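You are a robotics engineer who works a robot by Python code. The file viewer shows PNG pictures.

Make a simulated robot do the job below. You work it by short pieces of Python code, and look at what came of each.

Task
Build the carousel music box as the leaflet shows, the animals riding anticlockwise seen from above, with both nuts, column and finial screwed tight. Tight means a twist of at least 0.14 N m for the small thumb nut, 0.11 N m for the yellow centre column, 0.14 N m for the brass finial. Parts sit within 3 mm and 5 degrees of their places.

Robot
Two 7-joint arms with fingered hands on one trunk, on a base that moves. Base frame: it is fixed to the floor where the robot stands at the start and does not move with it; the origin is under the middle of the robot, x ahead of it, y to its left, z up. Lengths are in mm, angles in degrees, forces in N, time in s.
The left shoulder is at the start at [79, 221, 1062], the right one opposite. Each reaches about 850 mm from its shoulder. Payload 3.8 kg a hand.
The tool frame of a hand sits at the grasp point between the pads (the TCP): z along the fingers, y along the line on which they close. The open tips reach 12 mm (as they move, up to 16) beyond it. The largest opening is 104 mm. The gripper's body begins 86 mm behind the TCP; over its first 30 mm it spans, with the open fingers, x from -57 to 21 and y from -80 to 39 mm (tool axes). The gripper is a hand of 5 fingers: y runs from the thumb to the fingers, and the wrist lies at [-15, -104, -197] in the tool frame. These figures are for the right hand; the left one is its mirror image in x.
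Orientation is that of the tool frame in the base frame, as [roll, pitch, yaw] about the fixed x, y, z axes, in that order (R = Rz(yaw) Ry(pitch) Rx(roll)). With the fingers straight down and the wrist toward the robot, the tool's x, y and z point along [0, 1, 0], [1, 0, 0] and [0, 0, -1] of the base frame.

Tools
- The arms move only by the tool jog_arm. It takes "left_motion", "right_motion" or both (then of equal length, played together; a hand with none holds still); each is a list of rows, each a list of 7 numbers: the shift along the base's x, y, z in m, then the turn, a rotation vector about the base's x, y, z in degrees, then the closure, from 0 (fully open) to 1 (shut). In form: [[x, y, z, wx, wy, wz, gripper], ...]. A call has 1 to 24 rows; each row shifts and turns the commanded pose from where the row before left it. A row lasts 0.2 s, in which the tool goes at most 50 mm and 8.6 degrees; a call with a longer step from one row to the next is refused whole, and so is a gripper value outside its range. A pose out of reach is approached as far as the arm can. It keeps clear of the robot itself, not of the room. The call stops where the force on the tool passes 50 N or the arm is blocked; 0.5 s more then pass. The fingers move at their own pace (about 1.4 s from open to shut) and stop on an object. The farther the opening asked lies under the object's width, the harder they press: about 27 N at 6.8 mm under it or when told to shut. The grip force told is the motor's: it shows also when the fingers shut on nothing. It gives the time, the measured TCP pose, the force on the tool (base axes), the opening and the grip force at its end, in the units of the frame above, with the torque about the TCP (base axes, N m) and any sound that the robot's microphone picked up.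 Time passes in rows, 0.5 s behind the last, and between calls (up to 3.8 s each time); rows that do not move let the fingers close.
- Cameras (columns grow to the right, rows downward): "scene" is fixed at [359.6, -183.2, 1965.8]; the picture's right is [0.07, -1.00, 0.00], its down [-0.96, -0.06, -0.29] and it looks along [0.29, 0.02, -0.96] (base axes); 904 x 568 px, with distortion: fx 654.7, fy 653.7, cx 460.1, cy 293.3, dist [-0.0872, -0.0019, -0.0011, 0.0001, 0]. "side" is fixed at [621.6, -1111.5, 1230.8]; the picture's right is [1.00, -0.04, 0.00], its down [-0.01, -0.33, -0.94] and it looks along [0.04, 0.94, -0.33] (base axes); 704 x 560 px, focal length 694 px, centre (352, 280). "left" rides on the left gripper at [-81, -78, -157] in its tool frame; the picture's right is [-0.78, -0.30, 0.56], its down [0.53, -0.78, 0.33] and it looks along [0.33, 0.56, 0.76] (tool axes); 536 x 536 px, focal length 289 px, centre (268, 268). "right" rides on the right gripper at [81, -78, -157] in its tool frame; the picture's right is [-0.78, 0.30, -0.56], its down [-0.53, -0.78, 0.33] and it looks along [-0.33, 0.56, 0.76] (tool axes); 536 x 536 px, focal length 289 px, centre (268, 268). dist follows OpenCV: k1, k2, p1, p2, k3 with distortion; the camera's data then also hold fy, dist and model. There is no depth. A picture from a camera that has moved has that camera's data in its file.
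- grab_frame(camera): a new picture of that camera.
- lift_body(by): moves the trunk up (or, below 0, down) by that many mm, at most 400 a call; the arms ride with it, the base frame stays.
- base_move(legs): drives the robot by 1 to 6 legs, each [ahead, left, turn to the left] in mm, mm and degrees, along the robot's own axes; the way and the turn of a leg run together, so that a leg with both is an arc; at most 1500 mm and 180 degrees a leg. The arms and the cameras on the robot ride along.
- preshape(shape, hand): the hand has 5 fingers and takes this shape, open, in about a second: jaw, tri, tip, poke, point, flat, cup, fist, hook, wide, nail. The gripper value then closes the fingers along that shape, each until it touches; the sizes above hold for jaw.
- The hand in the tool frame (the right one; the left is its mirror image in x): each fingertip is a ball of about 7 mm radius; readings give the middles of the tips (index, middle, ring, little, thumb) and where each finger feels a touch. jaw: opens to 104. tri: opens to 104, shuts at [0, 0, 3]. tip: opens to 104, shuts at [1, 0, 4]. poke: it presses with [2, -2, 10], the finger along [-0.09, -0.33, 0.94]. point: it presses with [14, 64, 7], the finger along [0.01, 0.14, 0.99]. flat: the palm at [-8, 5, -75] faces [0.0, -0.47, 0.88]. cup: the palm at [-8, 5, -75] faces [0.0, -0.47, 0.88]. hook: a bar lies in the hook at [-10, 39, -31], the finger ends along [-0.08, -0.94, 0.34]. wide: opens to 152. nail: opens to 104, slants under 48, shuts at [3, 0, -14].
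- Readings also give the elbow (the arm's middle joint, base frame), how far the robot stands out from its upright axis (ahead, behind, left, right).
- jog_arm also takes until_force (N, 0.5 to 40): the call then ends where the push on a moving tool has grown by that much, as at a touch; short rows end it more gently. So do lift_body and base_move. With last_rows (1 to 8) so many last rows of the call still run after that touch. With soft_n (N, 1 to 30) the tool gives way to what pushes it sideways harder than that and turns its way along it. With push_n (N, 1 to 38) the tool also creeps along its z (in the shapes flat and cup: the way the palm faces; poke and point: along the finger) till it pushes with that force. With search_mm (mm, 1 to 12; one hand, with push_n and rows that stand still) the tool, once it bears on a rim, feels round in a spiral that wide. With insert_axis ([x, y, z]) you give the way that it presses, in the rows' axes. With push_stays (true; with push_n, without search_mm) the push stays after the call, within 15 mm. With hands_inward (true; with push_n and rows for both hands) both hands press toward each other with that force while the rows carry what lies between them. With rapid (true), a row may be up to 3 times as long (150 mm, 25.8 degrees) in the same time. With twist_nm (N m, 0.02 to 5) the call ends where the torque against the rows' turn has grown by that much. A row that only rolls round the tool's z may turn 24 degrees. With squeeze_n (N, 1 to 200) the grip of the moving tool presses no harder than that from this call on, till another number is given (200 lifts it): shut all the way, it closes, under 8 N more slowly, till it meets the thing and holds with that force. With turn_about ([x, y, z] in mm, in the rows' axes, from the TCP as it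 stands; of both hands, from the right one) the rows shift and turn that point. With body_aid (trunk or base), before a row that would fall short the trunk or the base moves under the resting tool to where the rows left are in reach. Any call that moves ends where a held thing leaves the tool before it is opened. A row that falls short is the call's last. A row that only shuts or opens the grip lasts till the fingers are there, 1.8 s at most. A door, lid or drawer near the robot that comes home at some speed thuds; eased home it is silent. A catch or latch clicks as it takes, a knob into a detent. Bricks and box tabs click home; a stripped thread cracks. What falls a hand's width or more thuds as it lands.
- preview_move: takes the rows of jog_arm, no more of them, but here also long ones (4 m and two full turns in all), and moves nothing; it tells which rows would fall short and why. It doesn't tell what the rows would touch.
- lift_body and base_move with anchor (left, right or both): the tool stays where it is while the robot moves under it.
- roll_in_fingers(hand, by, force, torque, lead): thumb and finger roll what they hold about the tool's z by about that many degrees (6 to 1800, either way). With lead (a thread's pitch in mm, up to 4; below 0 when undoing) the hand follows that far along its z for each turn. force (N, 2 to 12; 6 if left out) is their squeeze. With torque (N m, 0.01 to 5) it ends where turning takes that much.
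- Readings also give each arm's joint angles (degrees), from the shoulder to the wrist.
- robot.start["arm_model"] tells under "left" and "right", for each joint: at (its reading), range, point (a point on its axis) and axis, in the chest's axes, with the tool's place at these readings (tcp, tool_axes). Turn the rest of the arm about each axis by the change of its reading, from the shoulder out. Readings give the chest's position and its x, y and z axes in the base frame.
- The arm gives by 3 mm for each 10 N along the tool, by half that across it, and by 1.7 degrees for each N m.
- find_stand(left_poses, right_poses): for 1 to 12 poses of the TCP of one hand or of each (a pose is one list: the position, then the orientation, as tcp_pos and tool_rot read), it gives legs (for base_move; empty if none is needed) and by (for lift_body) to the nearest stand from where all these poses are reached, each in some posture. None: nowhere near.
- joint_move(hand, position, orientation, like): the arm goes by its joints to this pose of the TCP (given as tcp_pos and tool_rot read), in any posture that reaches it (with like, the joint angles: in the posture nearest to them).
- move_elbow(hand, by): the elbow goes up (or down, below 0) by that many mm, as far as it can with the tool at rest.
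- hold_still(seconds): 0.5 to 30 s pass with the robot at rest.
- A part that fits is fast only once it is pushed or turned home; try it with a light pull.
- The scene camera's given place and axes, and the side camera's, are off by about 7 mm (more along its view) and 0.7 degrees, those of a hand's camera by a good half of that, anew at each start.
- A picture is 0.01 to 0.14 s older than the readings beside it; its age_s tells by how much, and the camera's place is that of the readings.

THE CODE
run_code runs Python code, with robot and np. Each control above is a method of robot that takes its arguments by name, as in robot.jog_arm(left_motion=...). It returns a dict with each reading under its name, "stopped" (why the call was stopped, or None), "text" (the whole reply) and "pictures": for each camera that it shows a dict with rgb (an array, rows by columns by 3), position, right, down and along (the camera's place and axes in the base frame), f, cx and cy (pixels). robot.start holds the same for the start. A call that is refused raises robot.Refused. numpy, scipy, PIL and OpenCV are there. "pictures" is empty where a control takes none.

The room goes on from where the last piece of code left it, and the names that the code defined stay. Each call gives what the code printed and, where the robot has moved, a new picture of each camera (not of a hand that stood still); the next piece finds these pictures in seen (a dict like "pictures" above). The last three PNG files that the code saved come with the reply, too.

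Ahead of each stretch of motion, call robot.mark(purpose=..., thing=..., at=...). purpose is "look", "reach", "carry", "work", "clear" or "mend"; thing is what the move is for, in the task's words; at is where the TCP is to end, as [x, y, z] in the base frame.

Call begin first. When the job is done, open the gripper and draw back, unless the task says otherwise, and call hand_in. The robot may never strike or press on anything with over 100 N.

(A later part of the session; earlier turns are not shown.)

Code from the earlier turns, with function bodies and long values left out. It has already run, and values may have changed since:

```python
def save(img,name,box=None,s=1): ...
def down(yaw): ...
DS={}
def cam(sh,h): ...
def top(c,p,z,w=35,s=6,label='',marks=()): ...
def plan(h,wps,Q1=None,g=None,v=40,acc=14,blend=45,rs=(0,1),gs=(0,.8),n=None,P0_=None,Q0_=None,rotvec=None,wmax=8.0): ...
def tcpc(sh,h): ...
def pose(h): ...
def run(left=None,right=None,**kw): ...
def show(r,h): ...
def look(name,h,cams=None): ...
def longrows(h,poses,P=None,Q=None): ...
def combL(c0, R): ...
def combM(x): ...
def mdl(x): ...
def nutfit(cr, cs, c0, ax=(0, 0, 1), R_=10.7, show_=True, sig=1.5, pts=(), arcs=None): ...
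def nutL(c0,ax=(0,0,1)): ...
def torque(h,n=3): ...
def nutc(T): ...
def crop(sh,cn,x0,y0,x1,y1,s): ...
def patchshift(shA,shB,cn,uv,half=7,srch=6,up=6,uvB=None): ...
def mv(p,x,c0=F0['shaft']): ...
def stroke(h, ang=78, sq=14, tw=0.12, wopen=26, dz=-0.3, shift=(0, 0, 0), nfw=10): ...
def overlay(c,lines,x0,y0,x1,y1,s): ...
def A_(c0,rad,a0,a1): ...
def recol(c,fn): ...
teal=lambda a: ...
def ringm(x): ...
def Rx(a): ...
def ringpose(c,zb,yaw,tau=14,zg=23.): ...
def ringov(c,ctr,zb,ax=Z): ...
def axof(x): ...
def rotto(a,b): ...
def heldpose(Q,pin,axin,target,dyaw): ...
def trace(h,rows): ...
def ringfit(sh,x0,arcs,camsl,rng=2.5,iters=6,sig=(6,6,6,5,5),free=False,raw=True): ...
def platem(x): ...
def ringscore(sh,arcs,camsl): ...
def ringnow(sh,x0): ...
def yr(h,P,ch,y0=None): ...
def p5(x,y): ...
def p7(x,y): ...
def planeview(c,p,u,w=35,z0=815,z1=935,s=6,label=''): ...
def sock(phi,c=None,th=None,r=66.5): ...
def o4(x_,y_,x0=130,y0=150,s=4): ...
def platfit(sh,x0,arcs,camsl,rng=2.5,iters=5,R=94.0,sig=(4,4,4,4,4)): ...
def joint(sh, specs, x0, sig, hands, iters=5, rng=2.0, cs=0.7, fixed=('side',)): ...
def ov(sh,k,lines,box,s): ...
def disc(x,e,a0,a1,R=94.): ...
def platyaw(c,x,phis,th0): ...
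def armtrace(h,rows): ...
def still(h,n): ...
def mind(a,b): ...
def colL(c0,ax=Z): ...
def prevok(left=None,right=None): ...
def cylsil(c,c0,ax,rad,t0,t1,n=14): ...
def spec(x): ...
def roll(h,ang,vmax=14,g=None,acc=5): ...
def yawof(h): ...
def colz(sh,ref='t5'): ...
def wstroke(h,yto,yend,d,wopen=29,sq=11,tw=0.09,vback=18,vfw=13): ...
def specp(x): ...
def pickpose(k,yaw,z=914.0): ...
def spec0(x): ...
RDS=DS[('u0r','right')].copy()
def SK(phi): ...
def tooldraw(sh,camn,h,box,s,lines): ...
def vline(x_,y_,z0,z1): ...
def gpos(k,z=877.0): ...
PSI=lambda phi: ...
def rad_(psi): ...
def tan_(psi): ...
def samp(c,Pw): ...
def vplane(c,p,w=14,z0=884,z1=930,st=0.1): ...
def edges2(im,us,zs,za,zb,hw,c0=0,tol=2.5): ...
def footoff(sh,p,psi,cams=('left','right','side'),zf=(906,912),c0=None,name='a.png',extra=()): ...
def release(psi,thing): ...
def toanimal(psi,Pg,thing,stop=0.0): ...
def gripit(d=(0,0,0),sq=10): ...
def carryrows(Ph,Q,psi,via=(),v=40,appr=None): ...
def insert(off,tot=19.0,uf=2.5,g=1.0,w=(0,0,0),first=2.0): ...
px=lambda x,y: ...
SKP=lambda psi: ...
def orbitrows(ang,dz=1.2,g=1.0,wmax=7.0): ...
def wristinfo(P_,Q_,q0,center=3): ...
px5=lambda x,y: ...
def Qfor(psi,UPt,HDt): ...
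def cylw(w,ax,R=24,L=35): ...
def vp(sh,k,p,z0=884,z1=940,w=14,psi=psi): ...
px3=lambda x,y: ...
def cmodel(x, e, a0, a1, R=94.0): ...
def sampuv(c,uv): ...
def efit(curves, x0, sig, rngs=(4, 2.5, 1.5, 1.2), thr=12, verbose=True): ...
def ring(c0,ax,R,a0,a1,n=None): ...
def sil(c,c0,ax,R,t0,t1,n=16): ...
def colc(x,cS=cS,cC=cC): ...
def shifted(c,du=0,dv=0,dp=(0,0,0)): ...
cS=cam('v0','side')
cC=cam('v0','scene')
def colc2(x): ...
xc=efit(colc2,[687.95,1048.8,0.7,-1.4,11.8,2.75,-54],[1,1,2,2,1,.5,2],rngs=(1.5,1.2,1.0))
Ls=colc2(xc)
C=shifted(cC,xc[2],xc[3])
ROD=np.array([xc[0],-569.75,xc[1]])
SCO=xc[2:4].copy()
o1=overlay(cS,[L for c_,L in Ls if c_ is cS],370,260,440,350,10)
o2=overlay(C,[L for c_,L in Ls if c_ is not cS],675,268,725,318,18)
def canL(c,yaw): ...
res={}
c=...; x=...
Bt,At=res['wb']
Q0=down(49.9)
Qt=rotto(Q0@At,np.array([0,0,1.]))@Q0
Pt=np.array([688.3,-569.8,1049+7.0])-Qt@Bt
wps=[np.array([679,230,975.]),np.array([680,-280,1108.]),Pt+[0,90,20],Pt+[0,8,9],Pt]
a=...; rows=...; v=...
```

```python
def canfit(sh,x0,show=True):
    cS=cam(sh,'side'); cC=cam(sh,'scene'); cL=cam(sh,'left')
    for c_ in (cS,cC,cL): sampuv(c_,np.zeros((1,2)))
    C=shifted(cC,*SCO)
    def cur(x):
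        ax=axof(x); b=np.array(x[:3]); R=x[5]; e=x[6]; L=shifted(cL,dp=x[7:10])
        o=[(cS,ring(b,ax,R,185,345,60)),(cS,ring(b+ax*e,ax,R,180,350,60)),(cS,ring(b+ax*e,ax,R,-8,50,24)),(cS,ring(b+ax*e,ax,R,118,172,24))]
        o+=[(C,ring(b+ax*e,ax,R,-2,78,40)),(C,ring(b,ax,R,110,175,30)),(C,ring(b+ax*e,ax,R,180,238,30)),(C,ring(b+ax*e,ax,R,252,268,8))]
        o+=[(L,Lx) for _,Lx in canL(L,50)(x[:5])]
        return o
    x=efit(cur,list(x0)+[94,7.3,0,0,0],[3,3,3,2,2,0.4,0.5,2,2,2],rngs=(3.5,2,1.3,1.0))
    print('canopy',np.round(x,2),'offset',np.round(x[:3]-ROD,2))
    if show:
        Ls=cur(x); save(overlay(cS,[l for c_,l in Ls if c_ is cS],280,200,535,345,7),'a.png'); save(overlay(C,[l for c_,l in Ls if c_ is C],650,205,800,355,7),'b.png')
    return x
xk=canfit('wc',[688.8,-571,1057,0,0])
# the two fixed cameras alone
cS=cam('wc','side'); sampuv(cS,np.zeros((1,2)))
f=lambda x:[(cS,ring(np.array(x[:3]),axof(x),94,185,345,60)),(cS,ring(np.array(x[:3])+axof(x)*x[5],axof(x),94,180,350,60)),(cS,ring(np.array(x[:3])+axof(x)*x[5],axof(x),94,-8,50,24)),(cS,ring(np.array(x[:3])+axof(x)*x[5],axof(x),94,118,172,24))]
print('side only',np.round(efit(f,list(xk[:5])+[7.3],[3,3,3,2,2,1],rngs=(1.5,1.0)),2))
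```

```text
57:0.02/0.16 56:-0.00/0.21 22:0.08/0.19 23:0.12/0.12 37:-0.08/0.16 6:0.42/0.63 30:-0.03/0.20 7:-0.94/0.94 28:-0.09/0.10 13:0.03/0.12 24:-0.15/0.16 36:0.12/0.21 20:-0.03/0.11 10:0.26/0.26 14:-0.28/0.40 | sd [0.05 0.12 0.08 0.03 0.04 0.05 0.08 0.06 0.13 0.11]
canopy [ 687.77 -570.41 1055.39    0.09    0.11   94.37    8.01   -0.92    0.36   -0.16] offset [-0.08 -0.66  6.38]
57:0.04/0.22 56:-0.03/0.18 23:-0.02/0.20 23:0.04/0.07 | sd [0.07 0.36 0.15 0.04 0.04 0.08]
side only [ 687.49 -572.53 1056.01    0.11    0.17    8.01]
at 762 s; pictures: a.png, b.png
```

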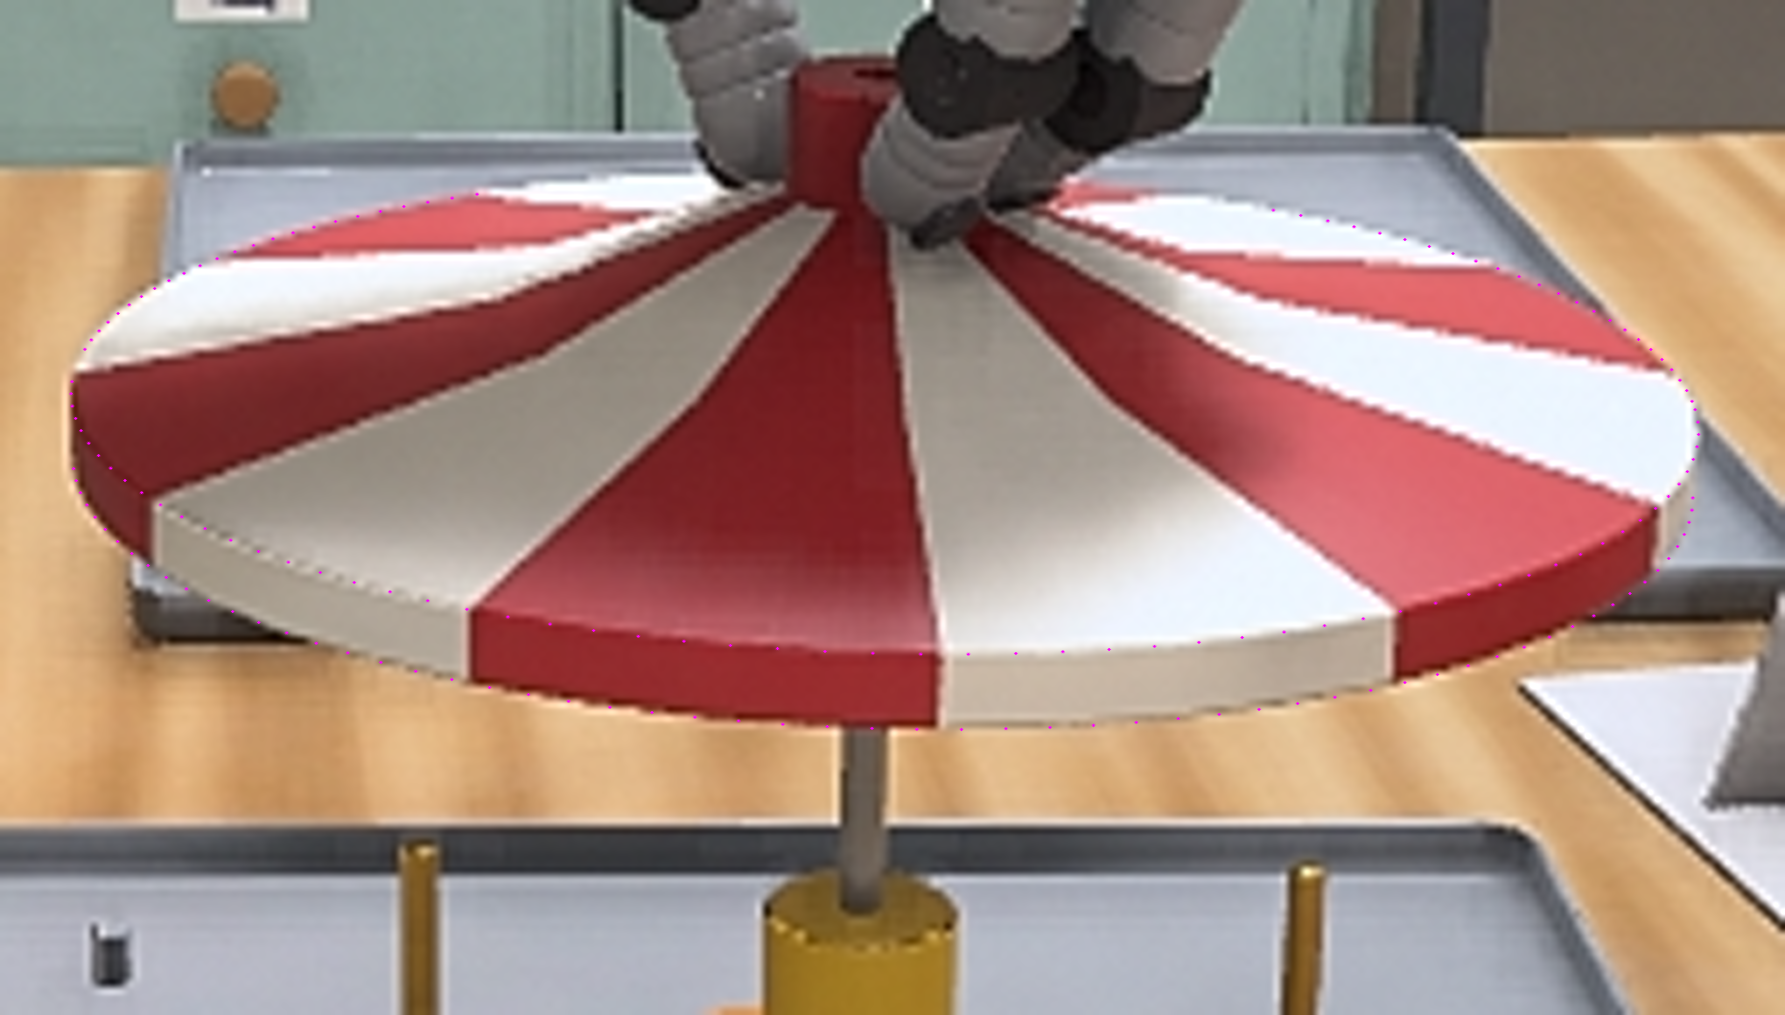

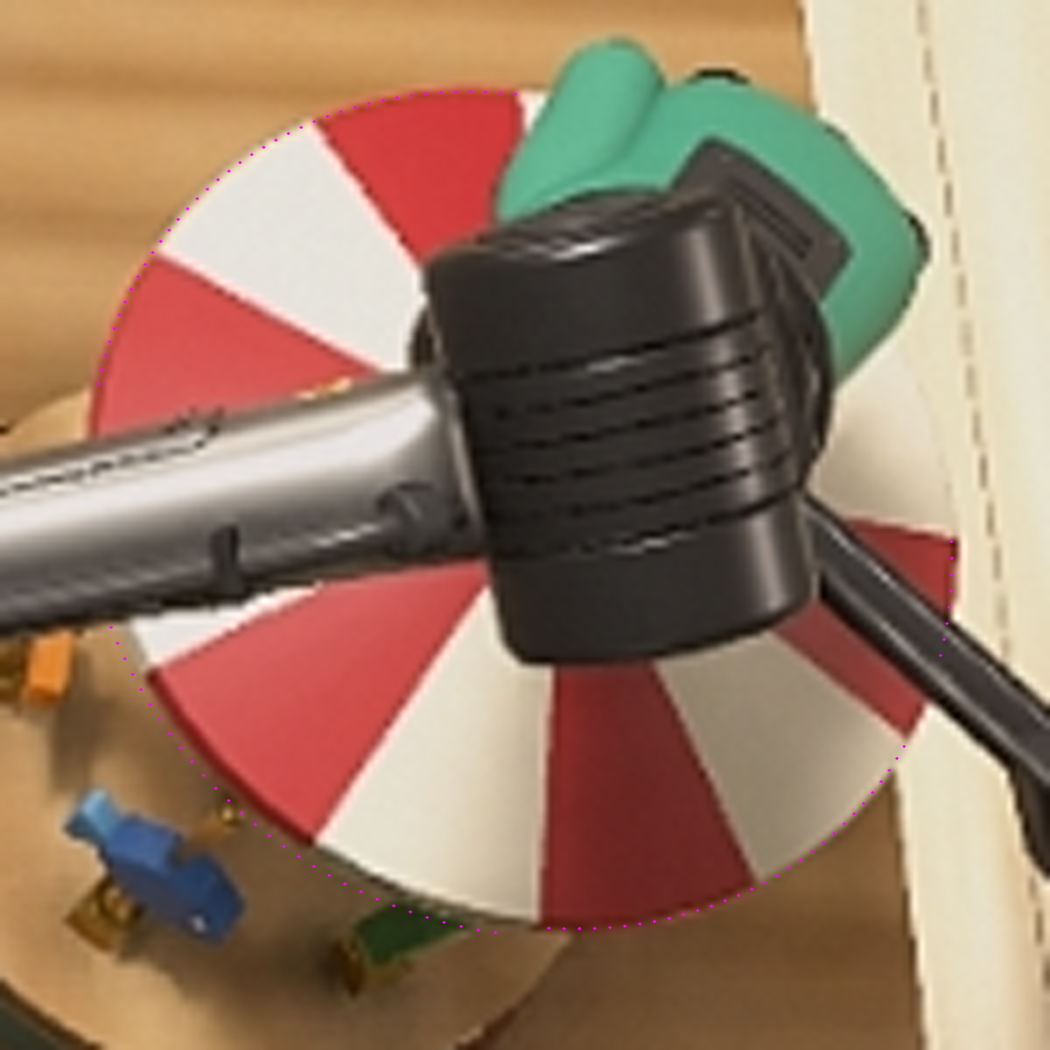

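```python
def canfit(sh,x0,show=True,sR=0.4,sco=None):
    cS=cam(sh,'side'); cC=cam(sh,'scene'); cL=cam(sh,'left')
    for c_ in (cS,cC,cL): sampuv(c_,np.zeros((1,2)))
    C=shifted(cC,*(SCO if sco is None else sco))
    def cur(x):
        ax=axof(x); b=np.array(x[:3]); R=x[5]; e=x[6]; L=shifted(cL,dp=x[7:10]); R2=R+x[10]
        o=[(cS,ring(b,ax,R,185,345,60)),(cS,ring(b+ax*e,ax,R,180,350,60)),(cS,ring(b+ax*e,ax,R,-8,50,24)),(cS,ring(b+ax*e,ax,R,118,172,24))]
        o+=[(C,ring(b+ax*e,ax,R2,-2,23,20)),(C,ring(b+ax*e,ax,R2,27,53,20)),(C,ring(b+ax*e,ax,R2,57,78,20)),(C,ring(b,ax,R2,117,143,20)),(C,ring(b+ax*e,ax,R2,182,203,20)),(C,ring(b+ax*e,ax,R2,208,232,20)),(C,ring(b+ax*e,ax,R2,252,263,12))]
        o+=[(L,Lx) for _,Lx in canL(L,50)(x[:5])]
        return o
    x=efit(cur,list(x0)+[94.1,8.0,0,0,0,0],[3,3,3,2,2,sR,0.3,2,2,2,0.5],rngs=(2.5,2,1.6,1.3))
    print('canopy',np.round(x,2),'offset',np.round(x[:3]-ROD,2))
    if show:
        Ls=cur(x); save(overlay(C,[l for c_,l in Ls if c_ is C],650,205,800,355,9),'b.png')
    return x
xk=canfit('wc',[687.6,-571.8,1055.8,0.1,0.15])
print(np.round(xk[:3]-ROD,2))
save(crop('wc','right',0,0,536,300,3),'a.png')
```

```text
58:0.02/0.18 57:-0.01/0.20 24:0.04/0.23 23:0.10/0.11 19:-0.11/0.20 20:0.09/0.11 20:-0.13/0.23 4:1.18/1.18 20:0.02/0.31 20:0.19/0.21 11:-0.75/0.75 27:-0.10/0.10 16:0.06/0.16 20:-0.08/0.20 35:0.11/0.21 20:-0.02/0.10 10:0.26/0.26 14:-0.54/0.55 | sd [0.05 0.12 0.08 0.03 0.04 0.06 0.08 0.06 0.12 0.11 0.1 ]
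canopy [ 687.77 -570.52 1055.42    0.09    0.1    94.3     8.01   -0.9     0.24   -0.14    0.19] offset [-0.08 -0.77  6.41]
[-0.08 -0.77  6.41]
at 762 s; pictures: b.png, a.png
```

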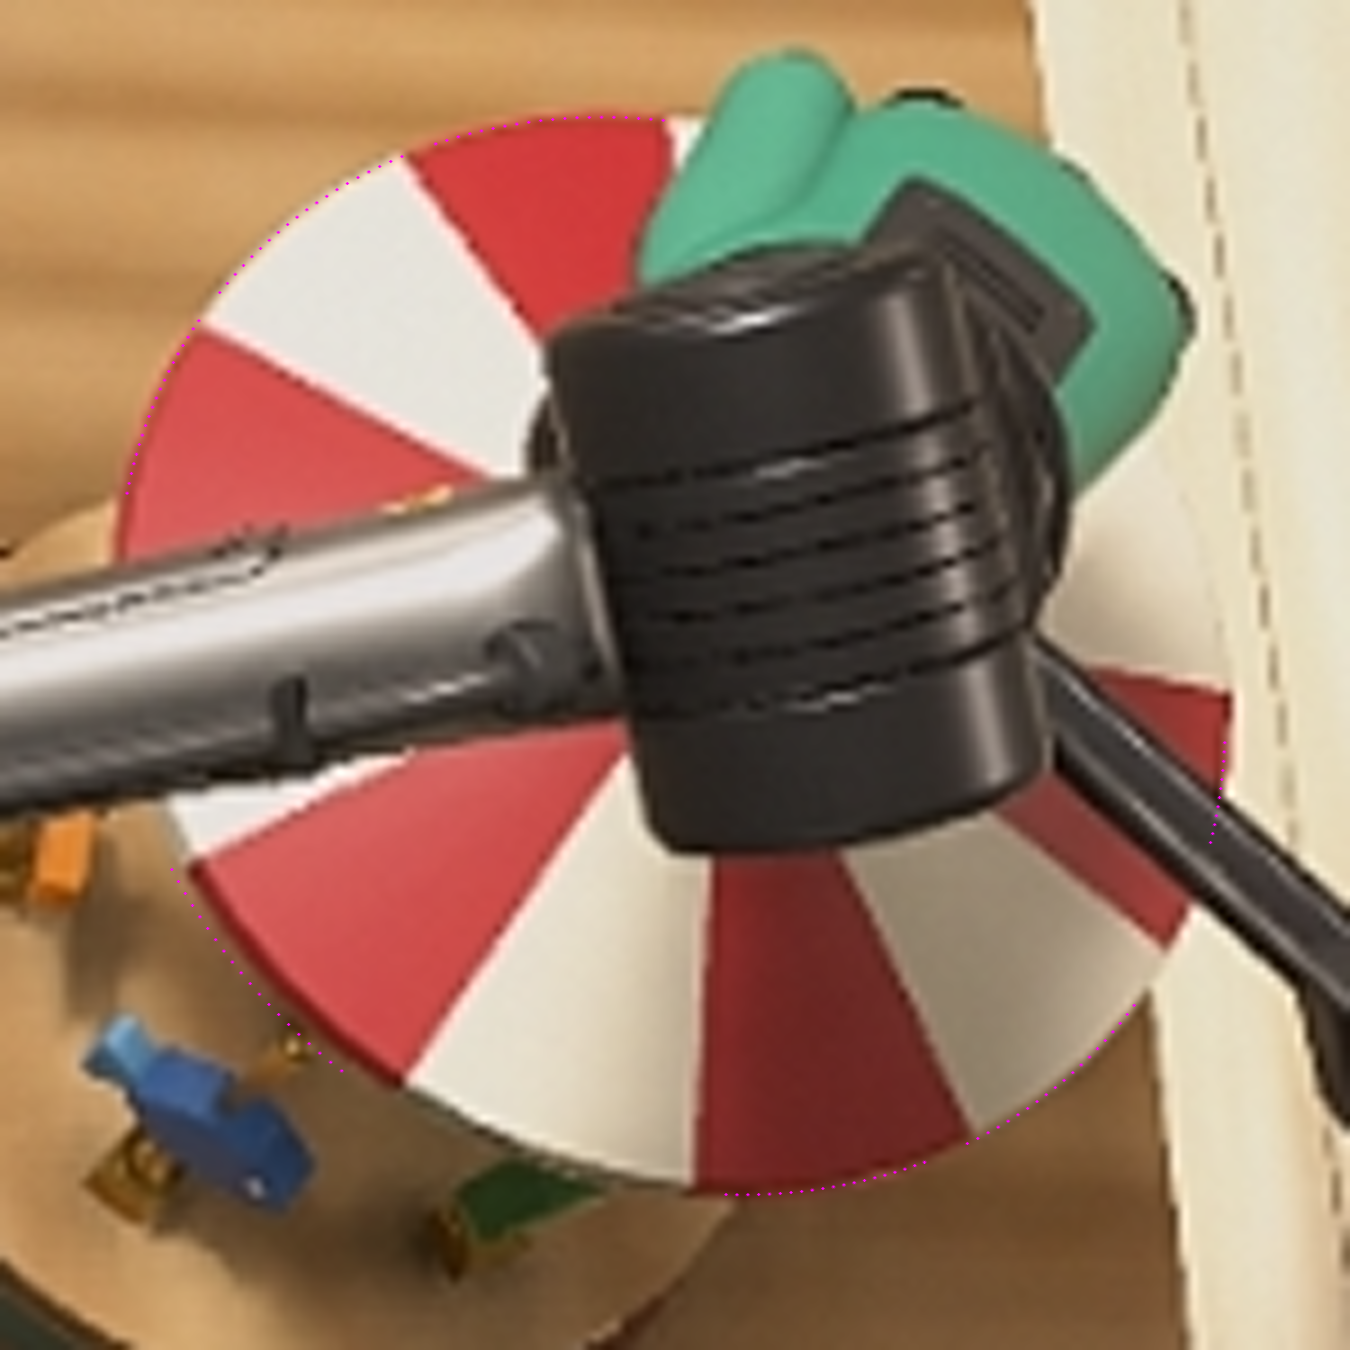

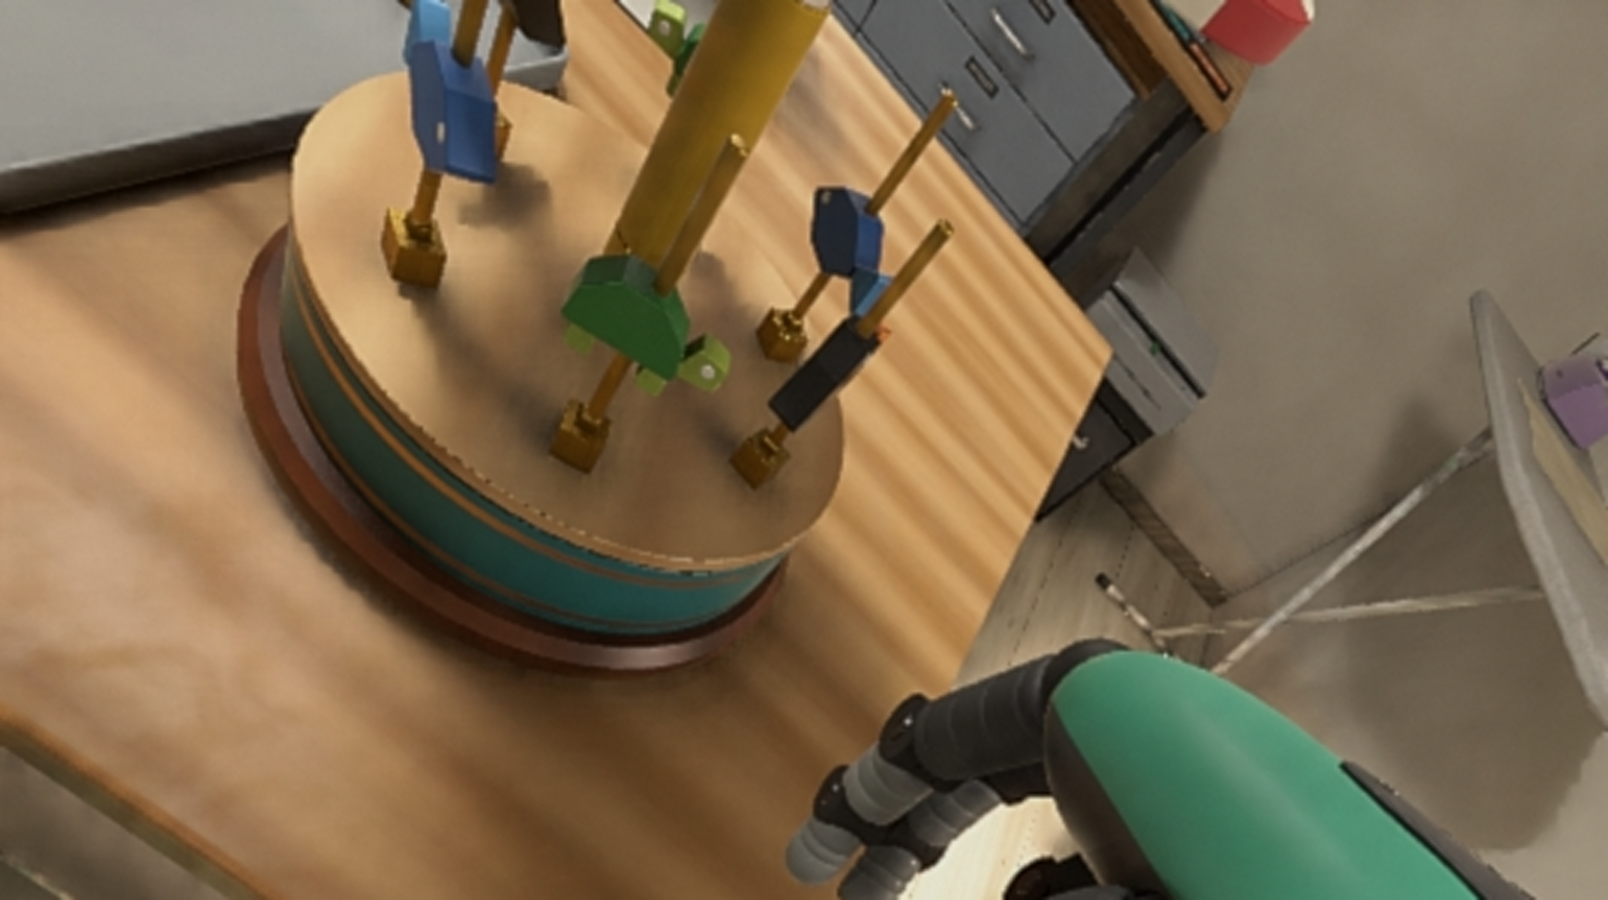

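```python
def canfit(sh,x0,show=True,sR=0.4,sco=None):
    cS=cam(sh,'side'); cC=cam(sh,'scene'); cL=cam(sh,'left')
    for c_ in (cS,cC,cL): sampuv(c_,np.zeros((1,2)))
    C=shifted(cC,*(SCO if sco is None else sco))
    def cur(x):
        ax=axof(x); b=np.array(x[:3]); R=x[5]; e=x[6]; L=shifted(cL,dp=x[7:10]); R2=R+x[10]
        o=[(cS,ring(b,ax,R,185,345,60)),(cS,ring(b+ax*e,ax,R,180,350,60)),(cS,ring(b+ax*e,ax,R,-8,50,24)),(cS,ring(b+ax*e,ax,R,118,172,24))]
        o+=[(C,ring(b+ax*e,ax,R2,-2,23,20)),(C,ring(b+ax*e,ax,R2,27,50,14)),(C,ring(b,ax,R2,57,78,20)),(C,ring(b,ax,R2,117,143,20)),(C,ring(b,ax,R2,178,203,20)),(C,ring(b+ax*e,ax,R2,210,232,14)),(C,ring(b+ax*e,ax,R2,257,264,12)),(C,ring(b+ax*e,ax,R2,237,240,6))]
        o+=[(L,Lx) for _,Lx in canL(L,50)(x[:5])]
        return o
    x=efit(cur,list(x0)+[94.1,8.0,0,0,0,0],[3,3,3,2,2,sR,0.3,2,2,2,0.5],rngs=(2.5,2,1.6,1.3))
    print('canopy',np.round(x,2),'offset',np.round(x[:3]-ROD,2))
    if show:
        Ls=cur(x); save(overlay(C,[l for c_,l in Ls if c_ is C],650,205,800,355,9),'b.png')
    return x
xk=canfit('wc',[687.6,-571.8,1055.8,0.1,0.15])
# right camera: the canopy's edge against the column, as a second opinion on y
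cR=cam('wc','right'); sampuv(cR,np.zeros((1,2)))
def f(x):
    R_=shifted(cR,dp=x[:3]); ax=np.array([0,0,1.])
    return sil(R_,ROD,ax,11.82,-120,-62,20)+[(R_,ring([688.2,-569.75,820+x[3]],ax,x[4],130,260,40))]
b=xk[:3]; ax=axof(xk)
Ls=[ring(b,ax,94.1,250,320,60),ring(b+ax*8,ax,94.1,250,330,60)]+[l for _,l in sil(cR,ROD,np.array([0,0,1.]),11.82,-120,-56,20)]
save(overlay(cR,Ls,200,0,460,70,7),'a.png')
```

```text
59:-0.02/0.21 57:-0.00/0.20 23:0.28/0.28 23:0.11/0.20 19:-0.20/0.20 13:-0.30/0.30 19:-0.00/0.10 17:0.79/0.80 18:0.75/0.75 14:0.26/0.26 12:-0.34/0.34 6:-0.04/0.11 27:-0.09/0.11 16:0.06/0.16 20:-0.08/0.18 35:0.10/0.19 20:-0.01/0.10 10:0.21/0.21 14:-0.50/0.50 | sd [0.07 0.09 0.08 0.04 0.04 0.08 0.08 0.08 0.1  0.11 0.11]
canopy [ 687.88 -571.16 1055.69    0.06    0.08   94.2     8.01   -0.8    -0.4     0.13    0.1 ] offset [ 0.03 -1.41  6.68]
at 762 s; pictures: b.png, a.png
```

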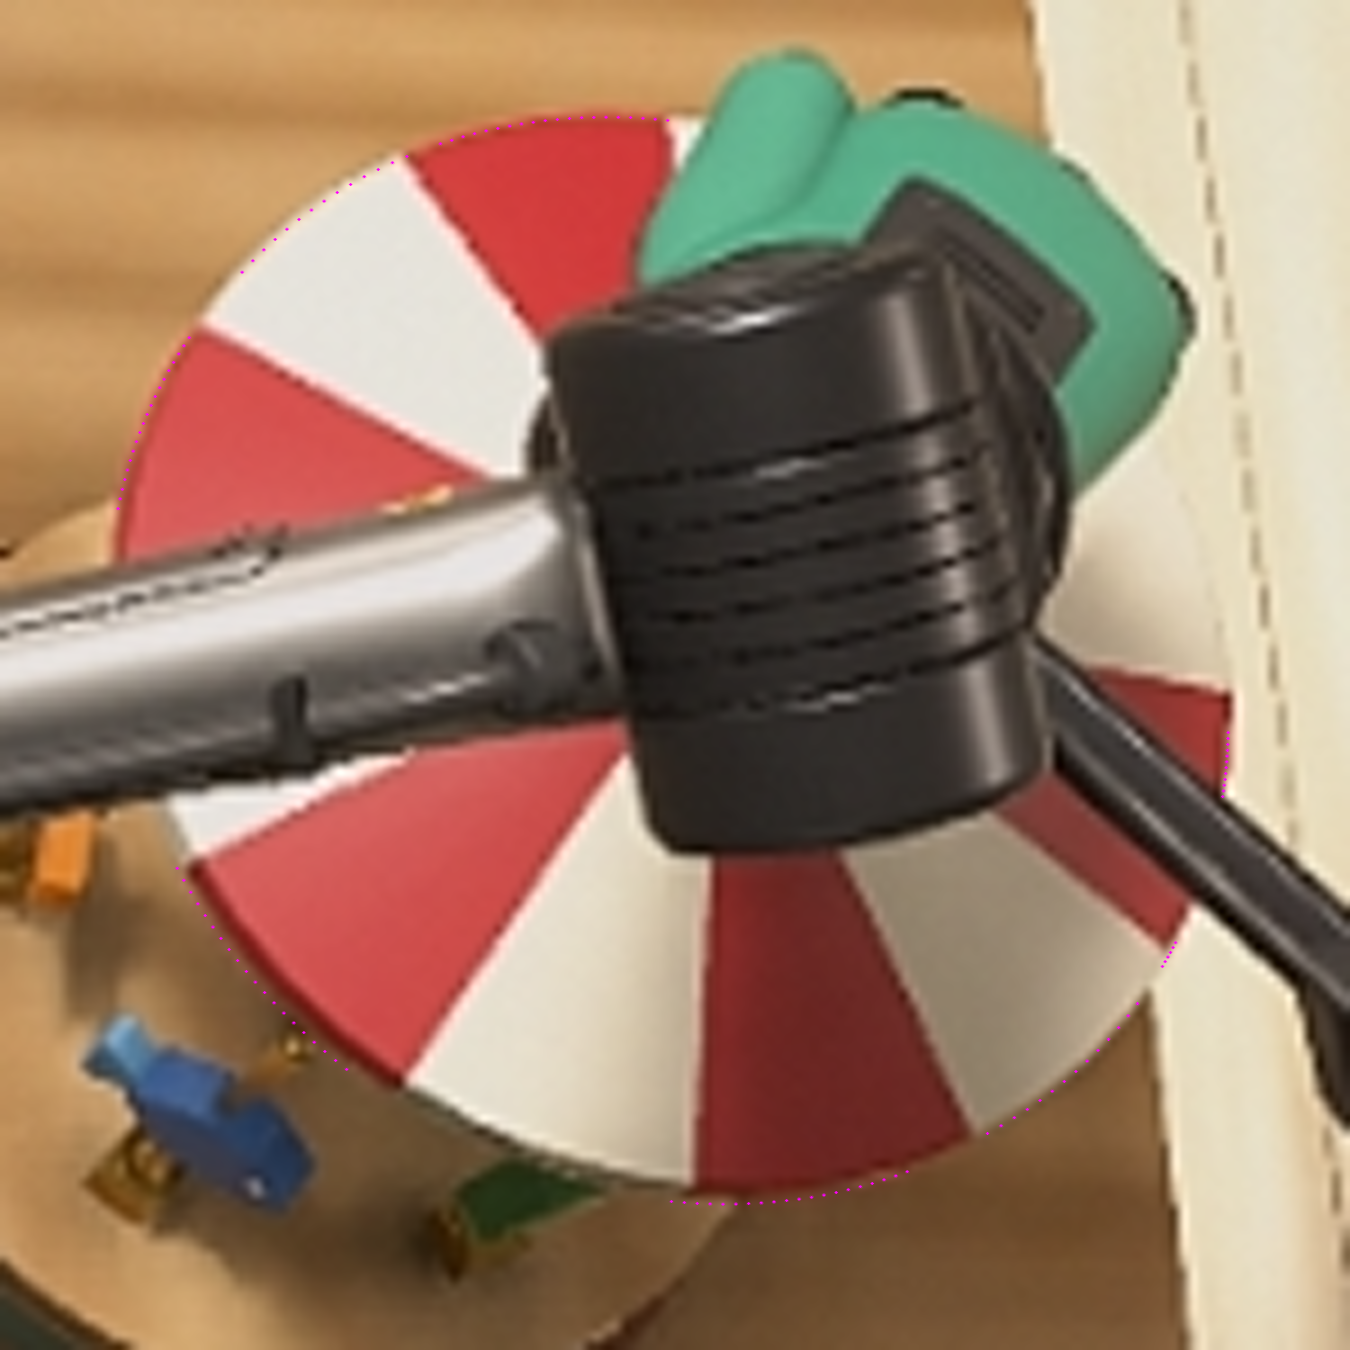

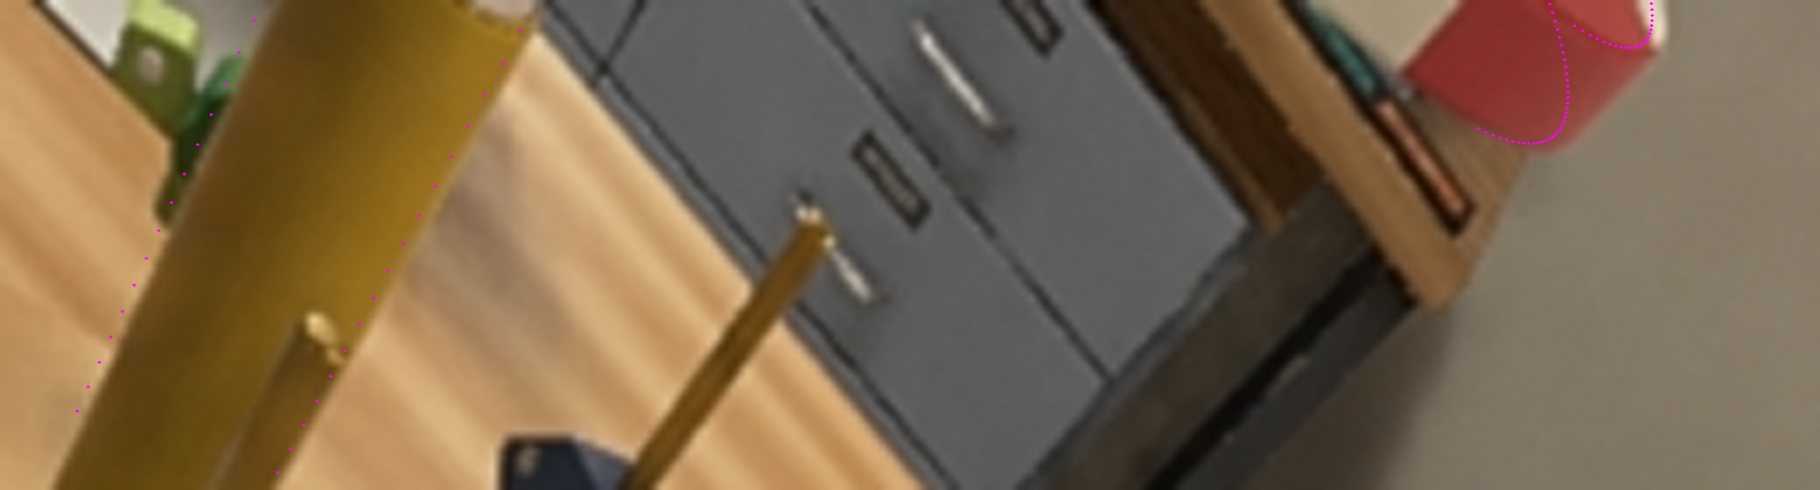

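```python
cC=cam('wc','scene'); sampuv(cC,np.zeros((1,2))); C=shifted(cC,*SCO); ax=axof(xk)
def f(x):
    b=np.array([x[0],x[1],xk[2]]); R2=x[2]; e=8
    return [(C,ring(b+ax*e,ax,R2,-2,23,20)),(C,ring(b,ax,R2,57,78,20)),(C,ring(b,ax,R2,117,143,20)),(C,ring(b,ax,R2,178,203,20)),(C,ring(b+ax*e,ax,R2,257,264,12)),(C,ring(b+ax*e,ax,R2,237,240,6))]
print('scene, red edges',np.round(efit(f,[688.3,-571.6,94],[3,3,1],rngs=(2,1.5,1.2)),2))
# the same fit on the rod's top, by its dark centroid
for sh in ('v0','v8'):
    c0=cam(sh,'scene'); C0=shifted(c0,*SCO)
    t=top(C0,ROD,ROD[2],w=12,s=30,label=sh)
    save(t,'a.png' if sh=='v0' else 'b.png')
cR=cam('wc','right'); sampuv(cR,np.zeros((1,2)))
def f(x):
    R_=shifted(cR,dp=x[:3]); a=np.array([0,0,1.]); b=np.array([687.85,x[3],xk[2]])
    return sil(R_,ROD,a,11.82,-120,-62,30)+[(R_,ring(b,ax,94.2,225,262,30)),(R_,np.array([ring(b+ax*e,ax,94.2,270,271,2)[0] for e in np.linspace(1,7,12)]))]
x=efit(f,[0,1.2,0,-571.2],[1,2,1,2],rngs=(3,2,1.5)); print('right',np.round(x,2))
save(overlay(shifted(cR,dp=x[:3]),[l for _,l in f(x)],200,0,460,70,7),'c.png')
```

```text
20:0.22/0.22 18:-0.29/0.29 15:0.09/0.09 18:0.08/0.10 12:-0.21/0.21 6:-0.06/0.06 | sd [0.1  0.11 0.08]
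scene, red edges [ 688.79 -571.73   94.1 ]
24:-0.07/0.20 30:-0.01/0.11 24:-0.01/0.11 12:-0.01/0.01 | sd [1.03 0.34 0.14 0.38]
right [  -4.17   -0.26   -0.06 -572.94]
at 762 s; pictures: a.png, b.png, c.png
```

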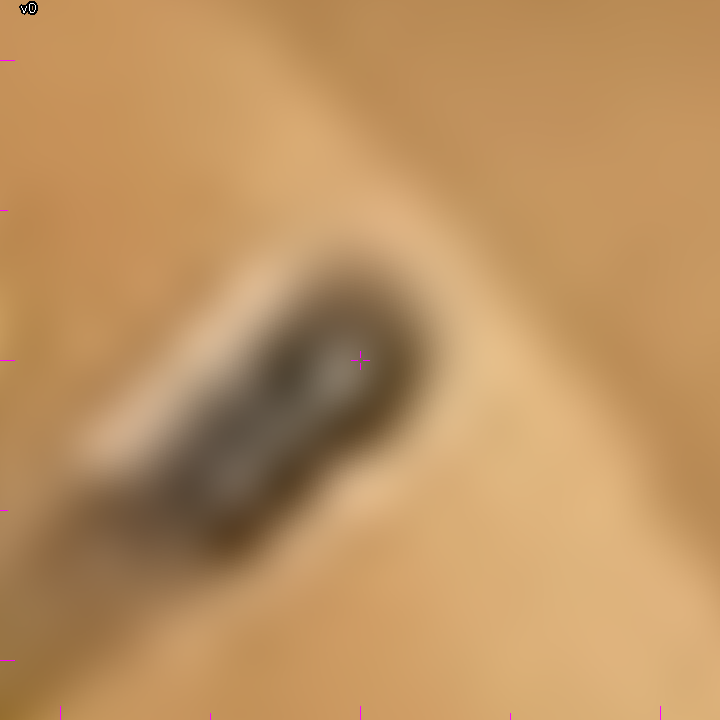

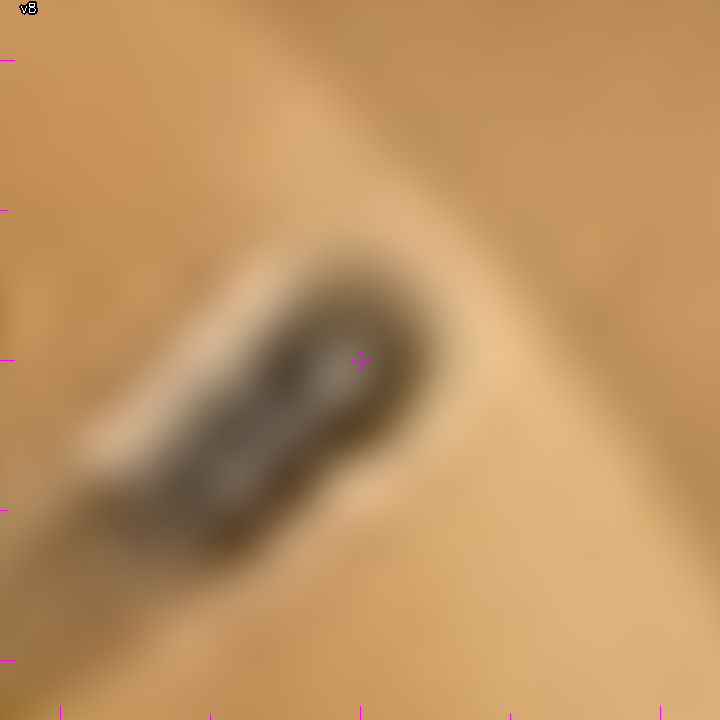

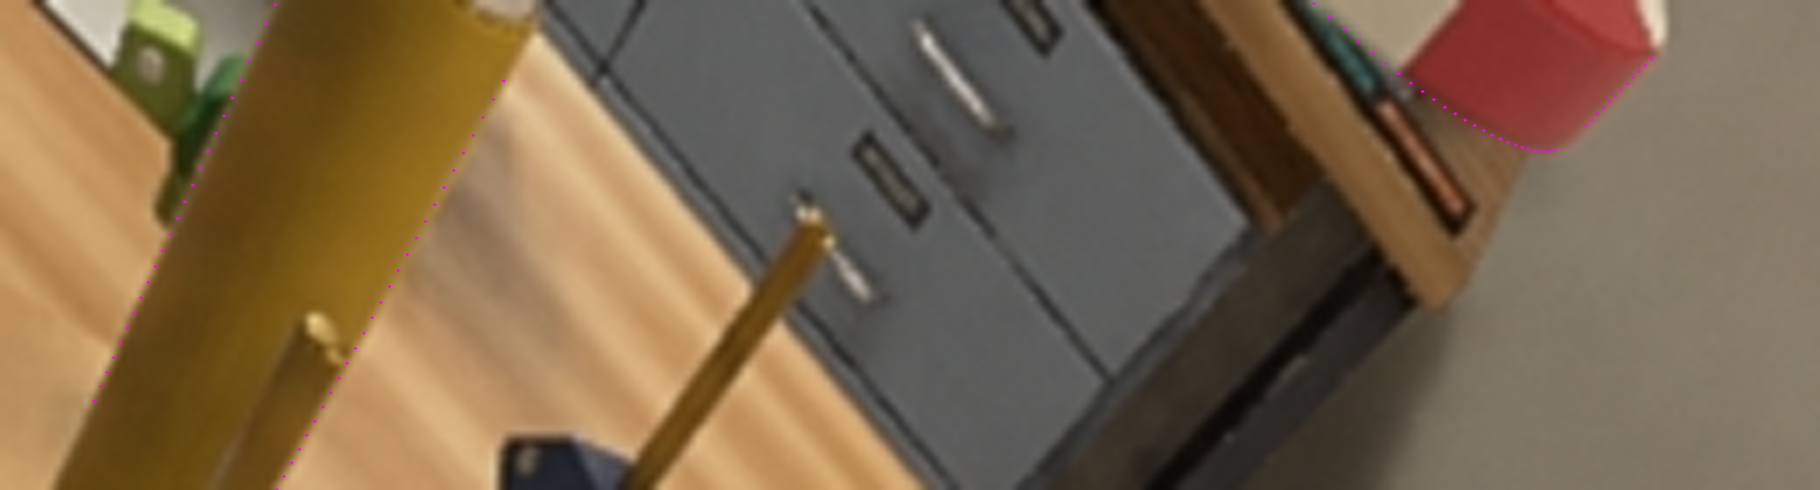

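```python
z0=pose('left')[0][2]
rows=[[0,0.95/1000,-0.002,0,0,0,1.0]]*2+[[0,0,-d/1000,0,0,0,1.0] for d in [1.5]*5+[2.5,3.5]+[4.5]*8+[3,2,1.5,1.2,1.0]]
print(len(rows),sum(r_[2] for r_ in rows))
r=run(left=rows,until_force=3.2)
look('wd','left',cams=('left','right','side','scene')); DS[('wd','right')]=RDS.copy()
print('dz',pose('left')[0][2]-z0)
save(crop('wd','side',260,190,550,420,6),'a.png'); save(crop('wd','left',200,250,380,410,6),'c.png')
```

```text
22 -0.0622
t766.9 left [688.4, -568.0, 1035.2] [179.1, 0.2, 50.0] F [-0.6, -0.9, 2.0] M [0.01, 0.0, 0.01] w 11.8 g 13.8 | stop: None
   tips [-8.5, 11.9, 4.1] [9.2, 13.9, 4.4] [0.2, -15.0, 3.2] q [80.5, 9.0, -62.9, 88.7, 48.1, -83.8, 38.6] elb [551.0, -188.1, 1112.3]
   * left_touch : [[-7.1, 8.8, 4.6], [7.2, 10.3, 3.9], None, None, [0.9, -9.5, 3.3]]
   est [ 688.03 -568.91 1034.17] 0.56
dz -61.489294318301745
at 767 s; pictures: scene, left, side, a.png, c.png
```

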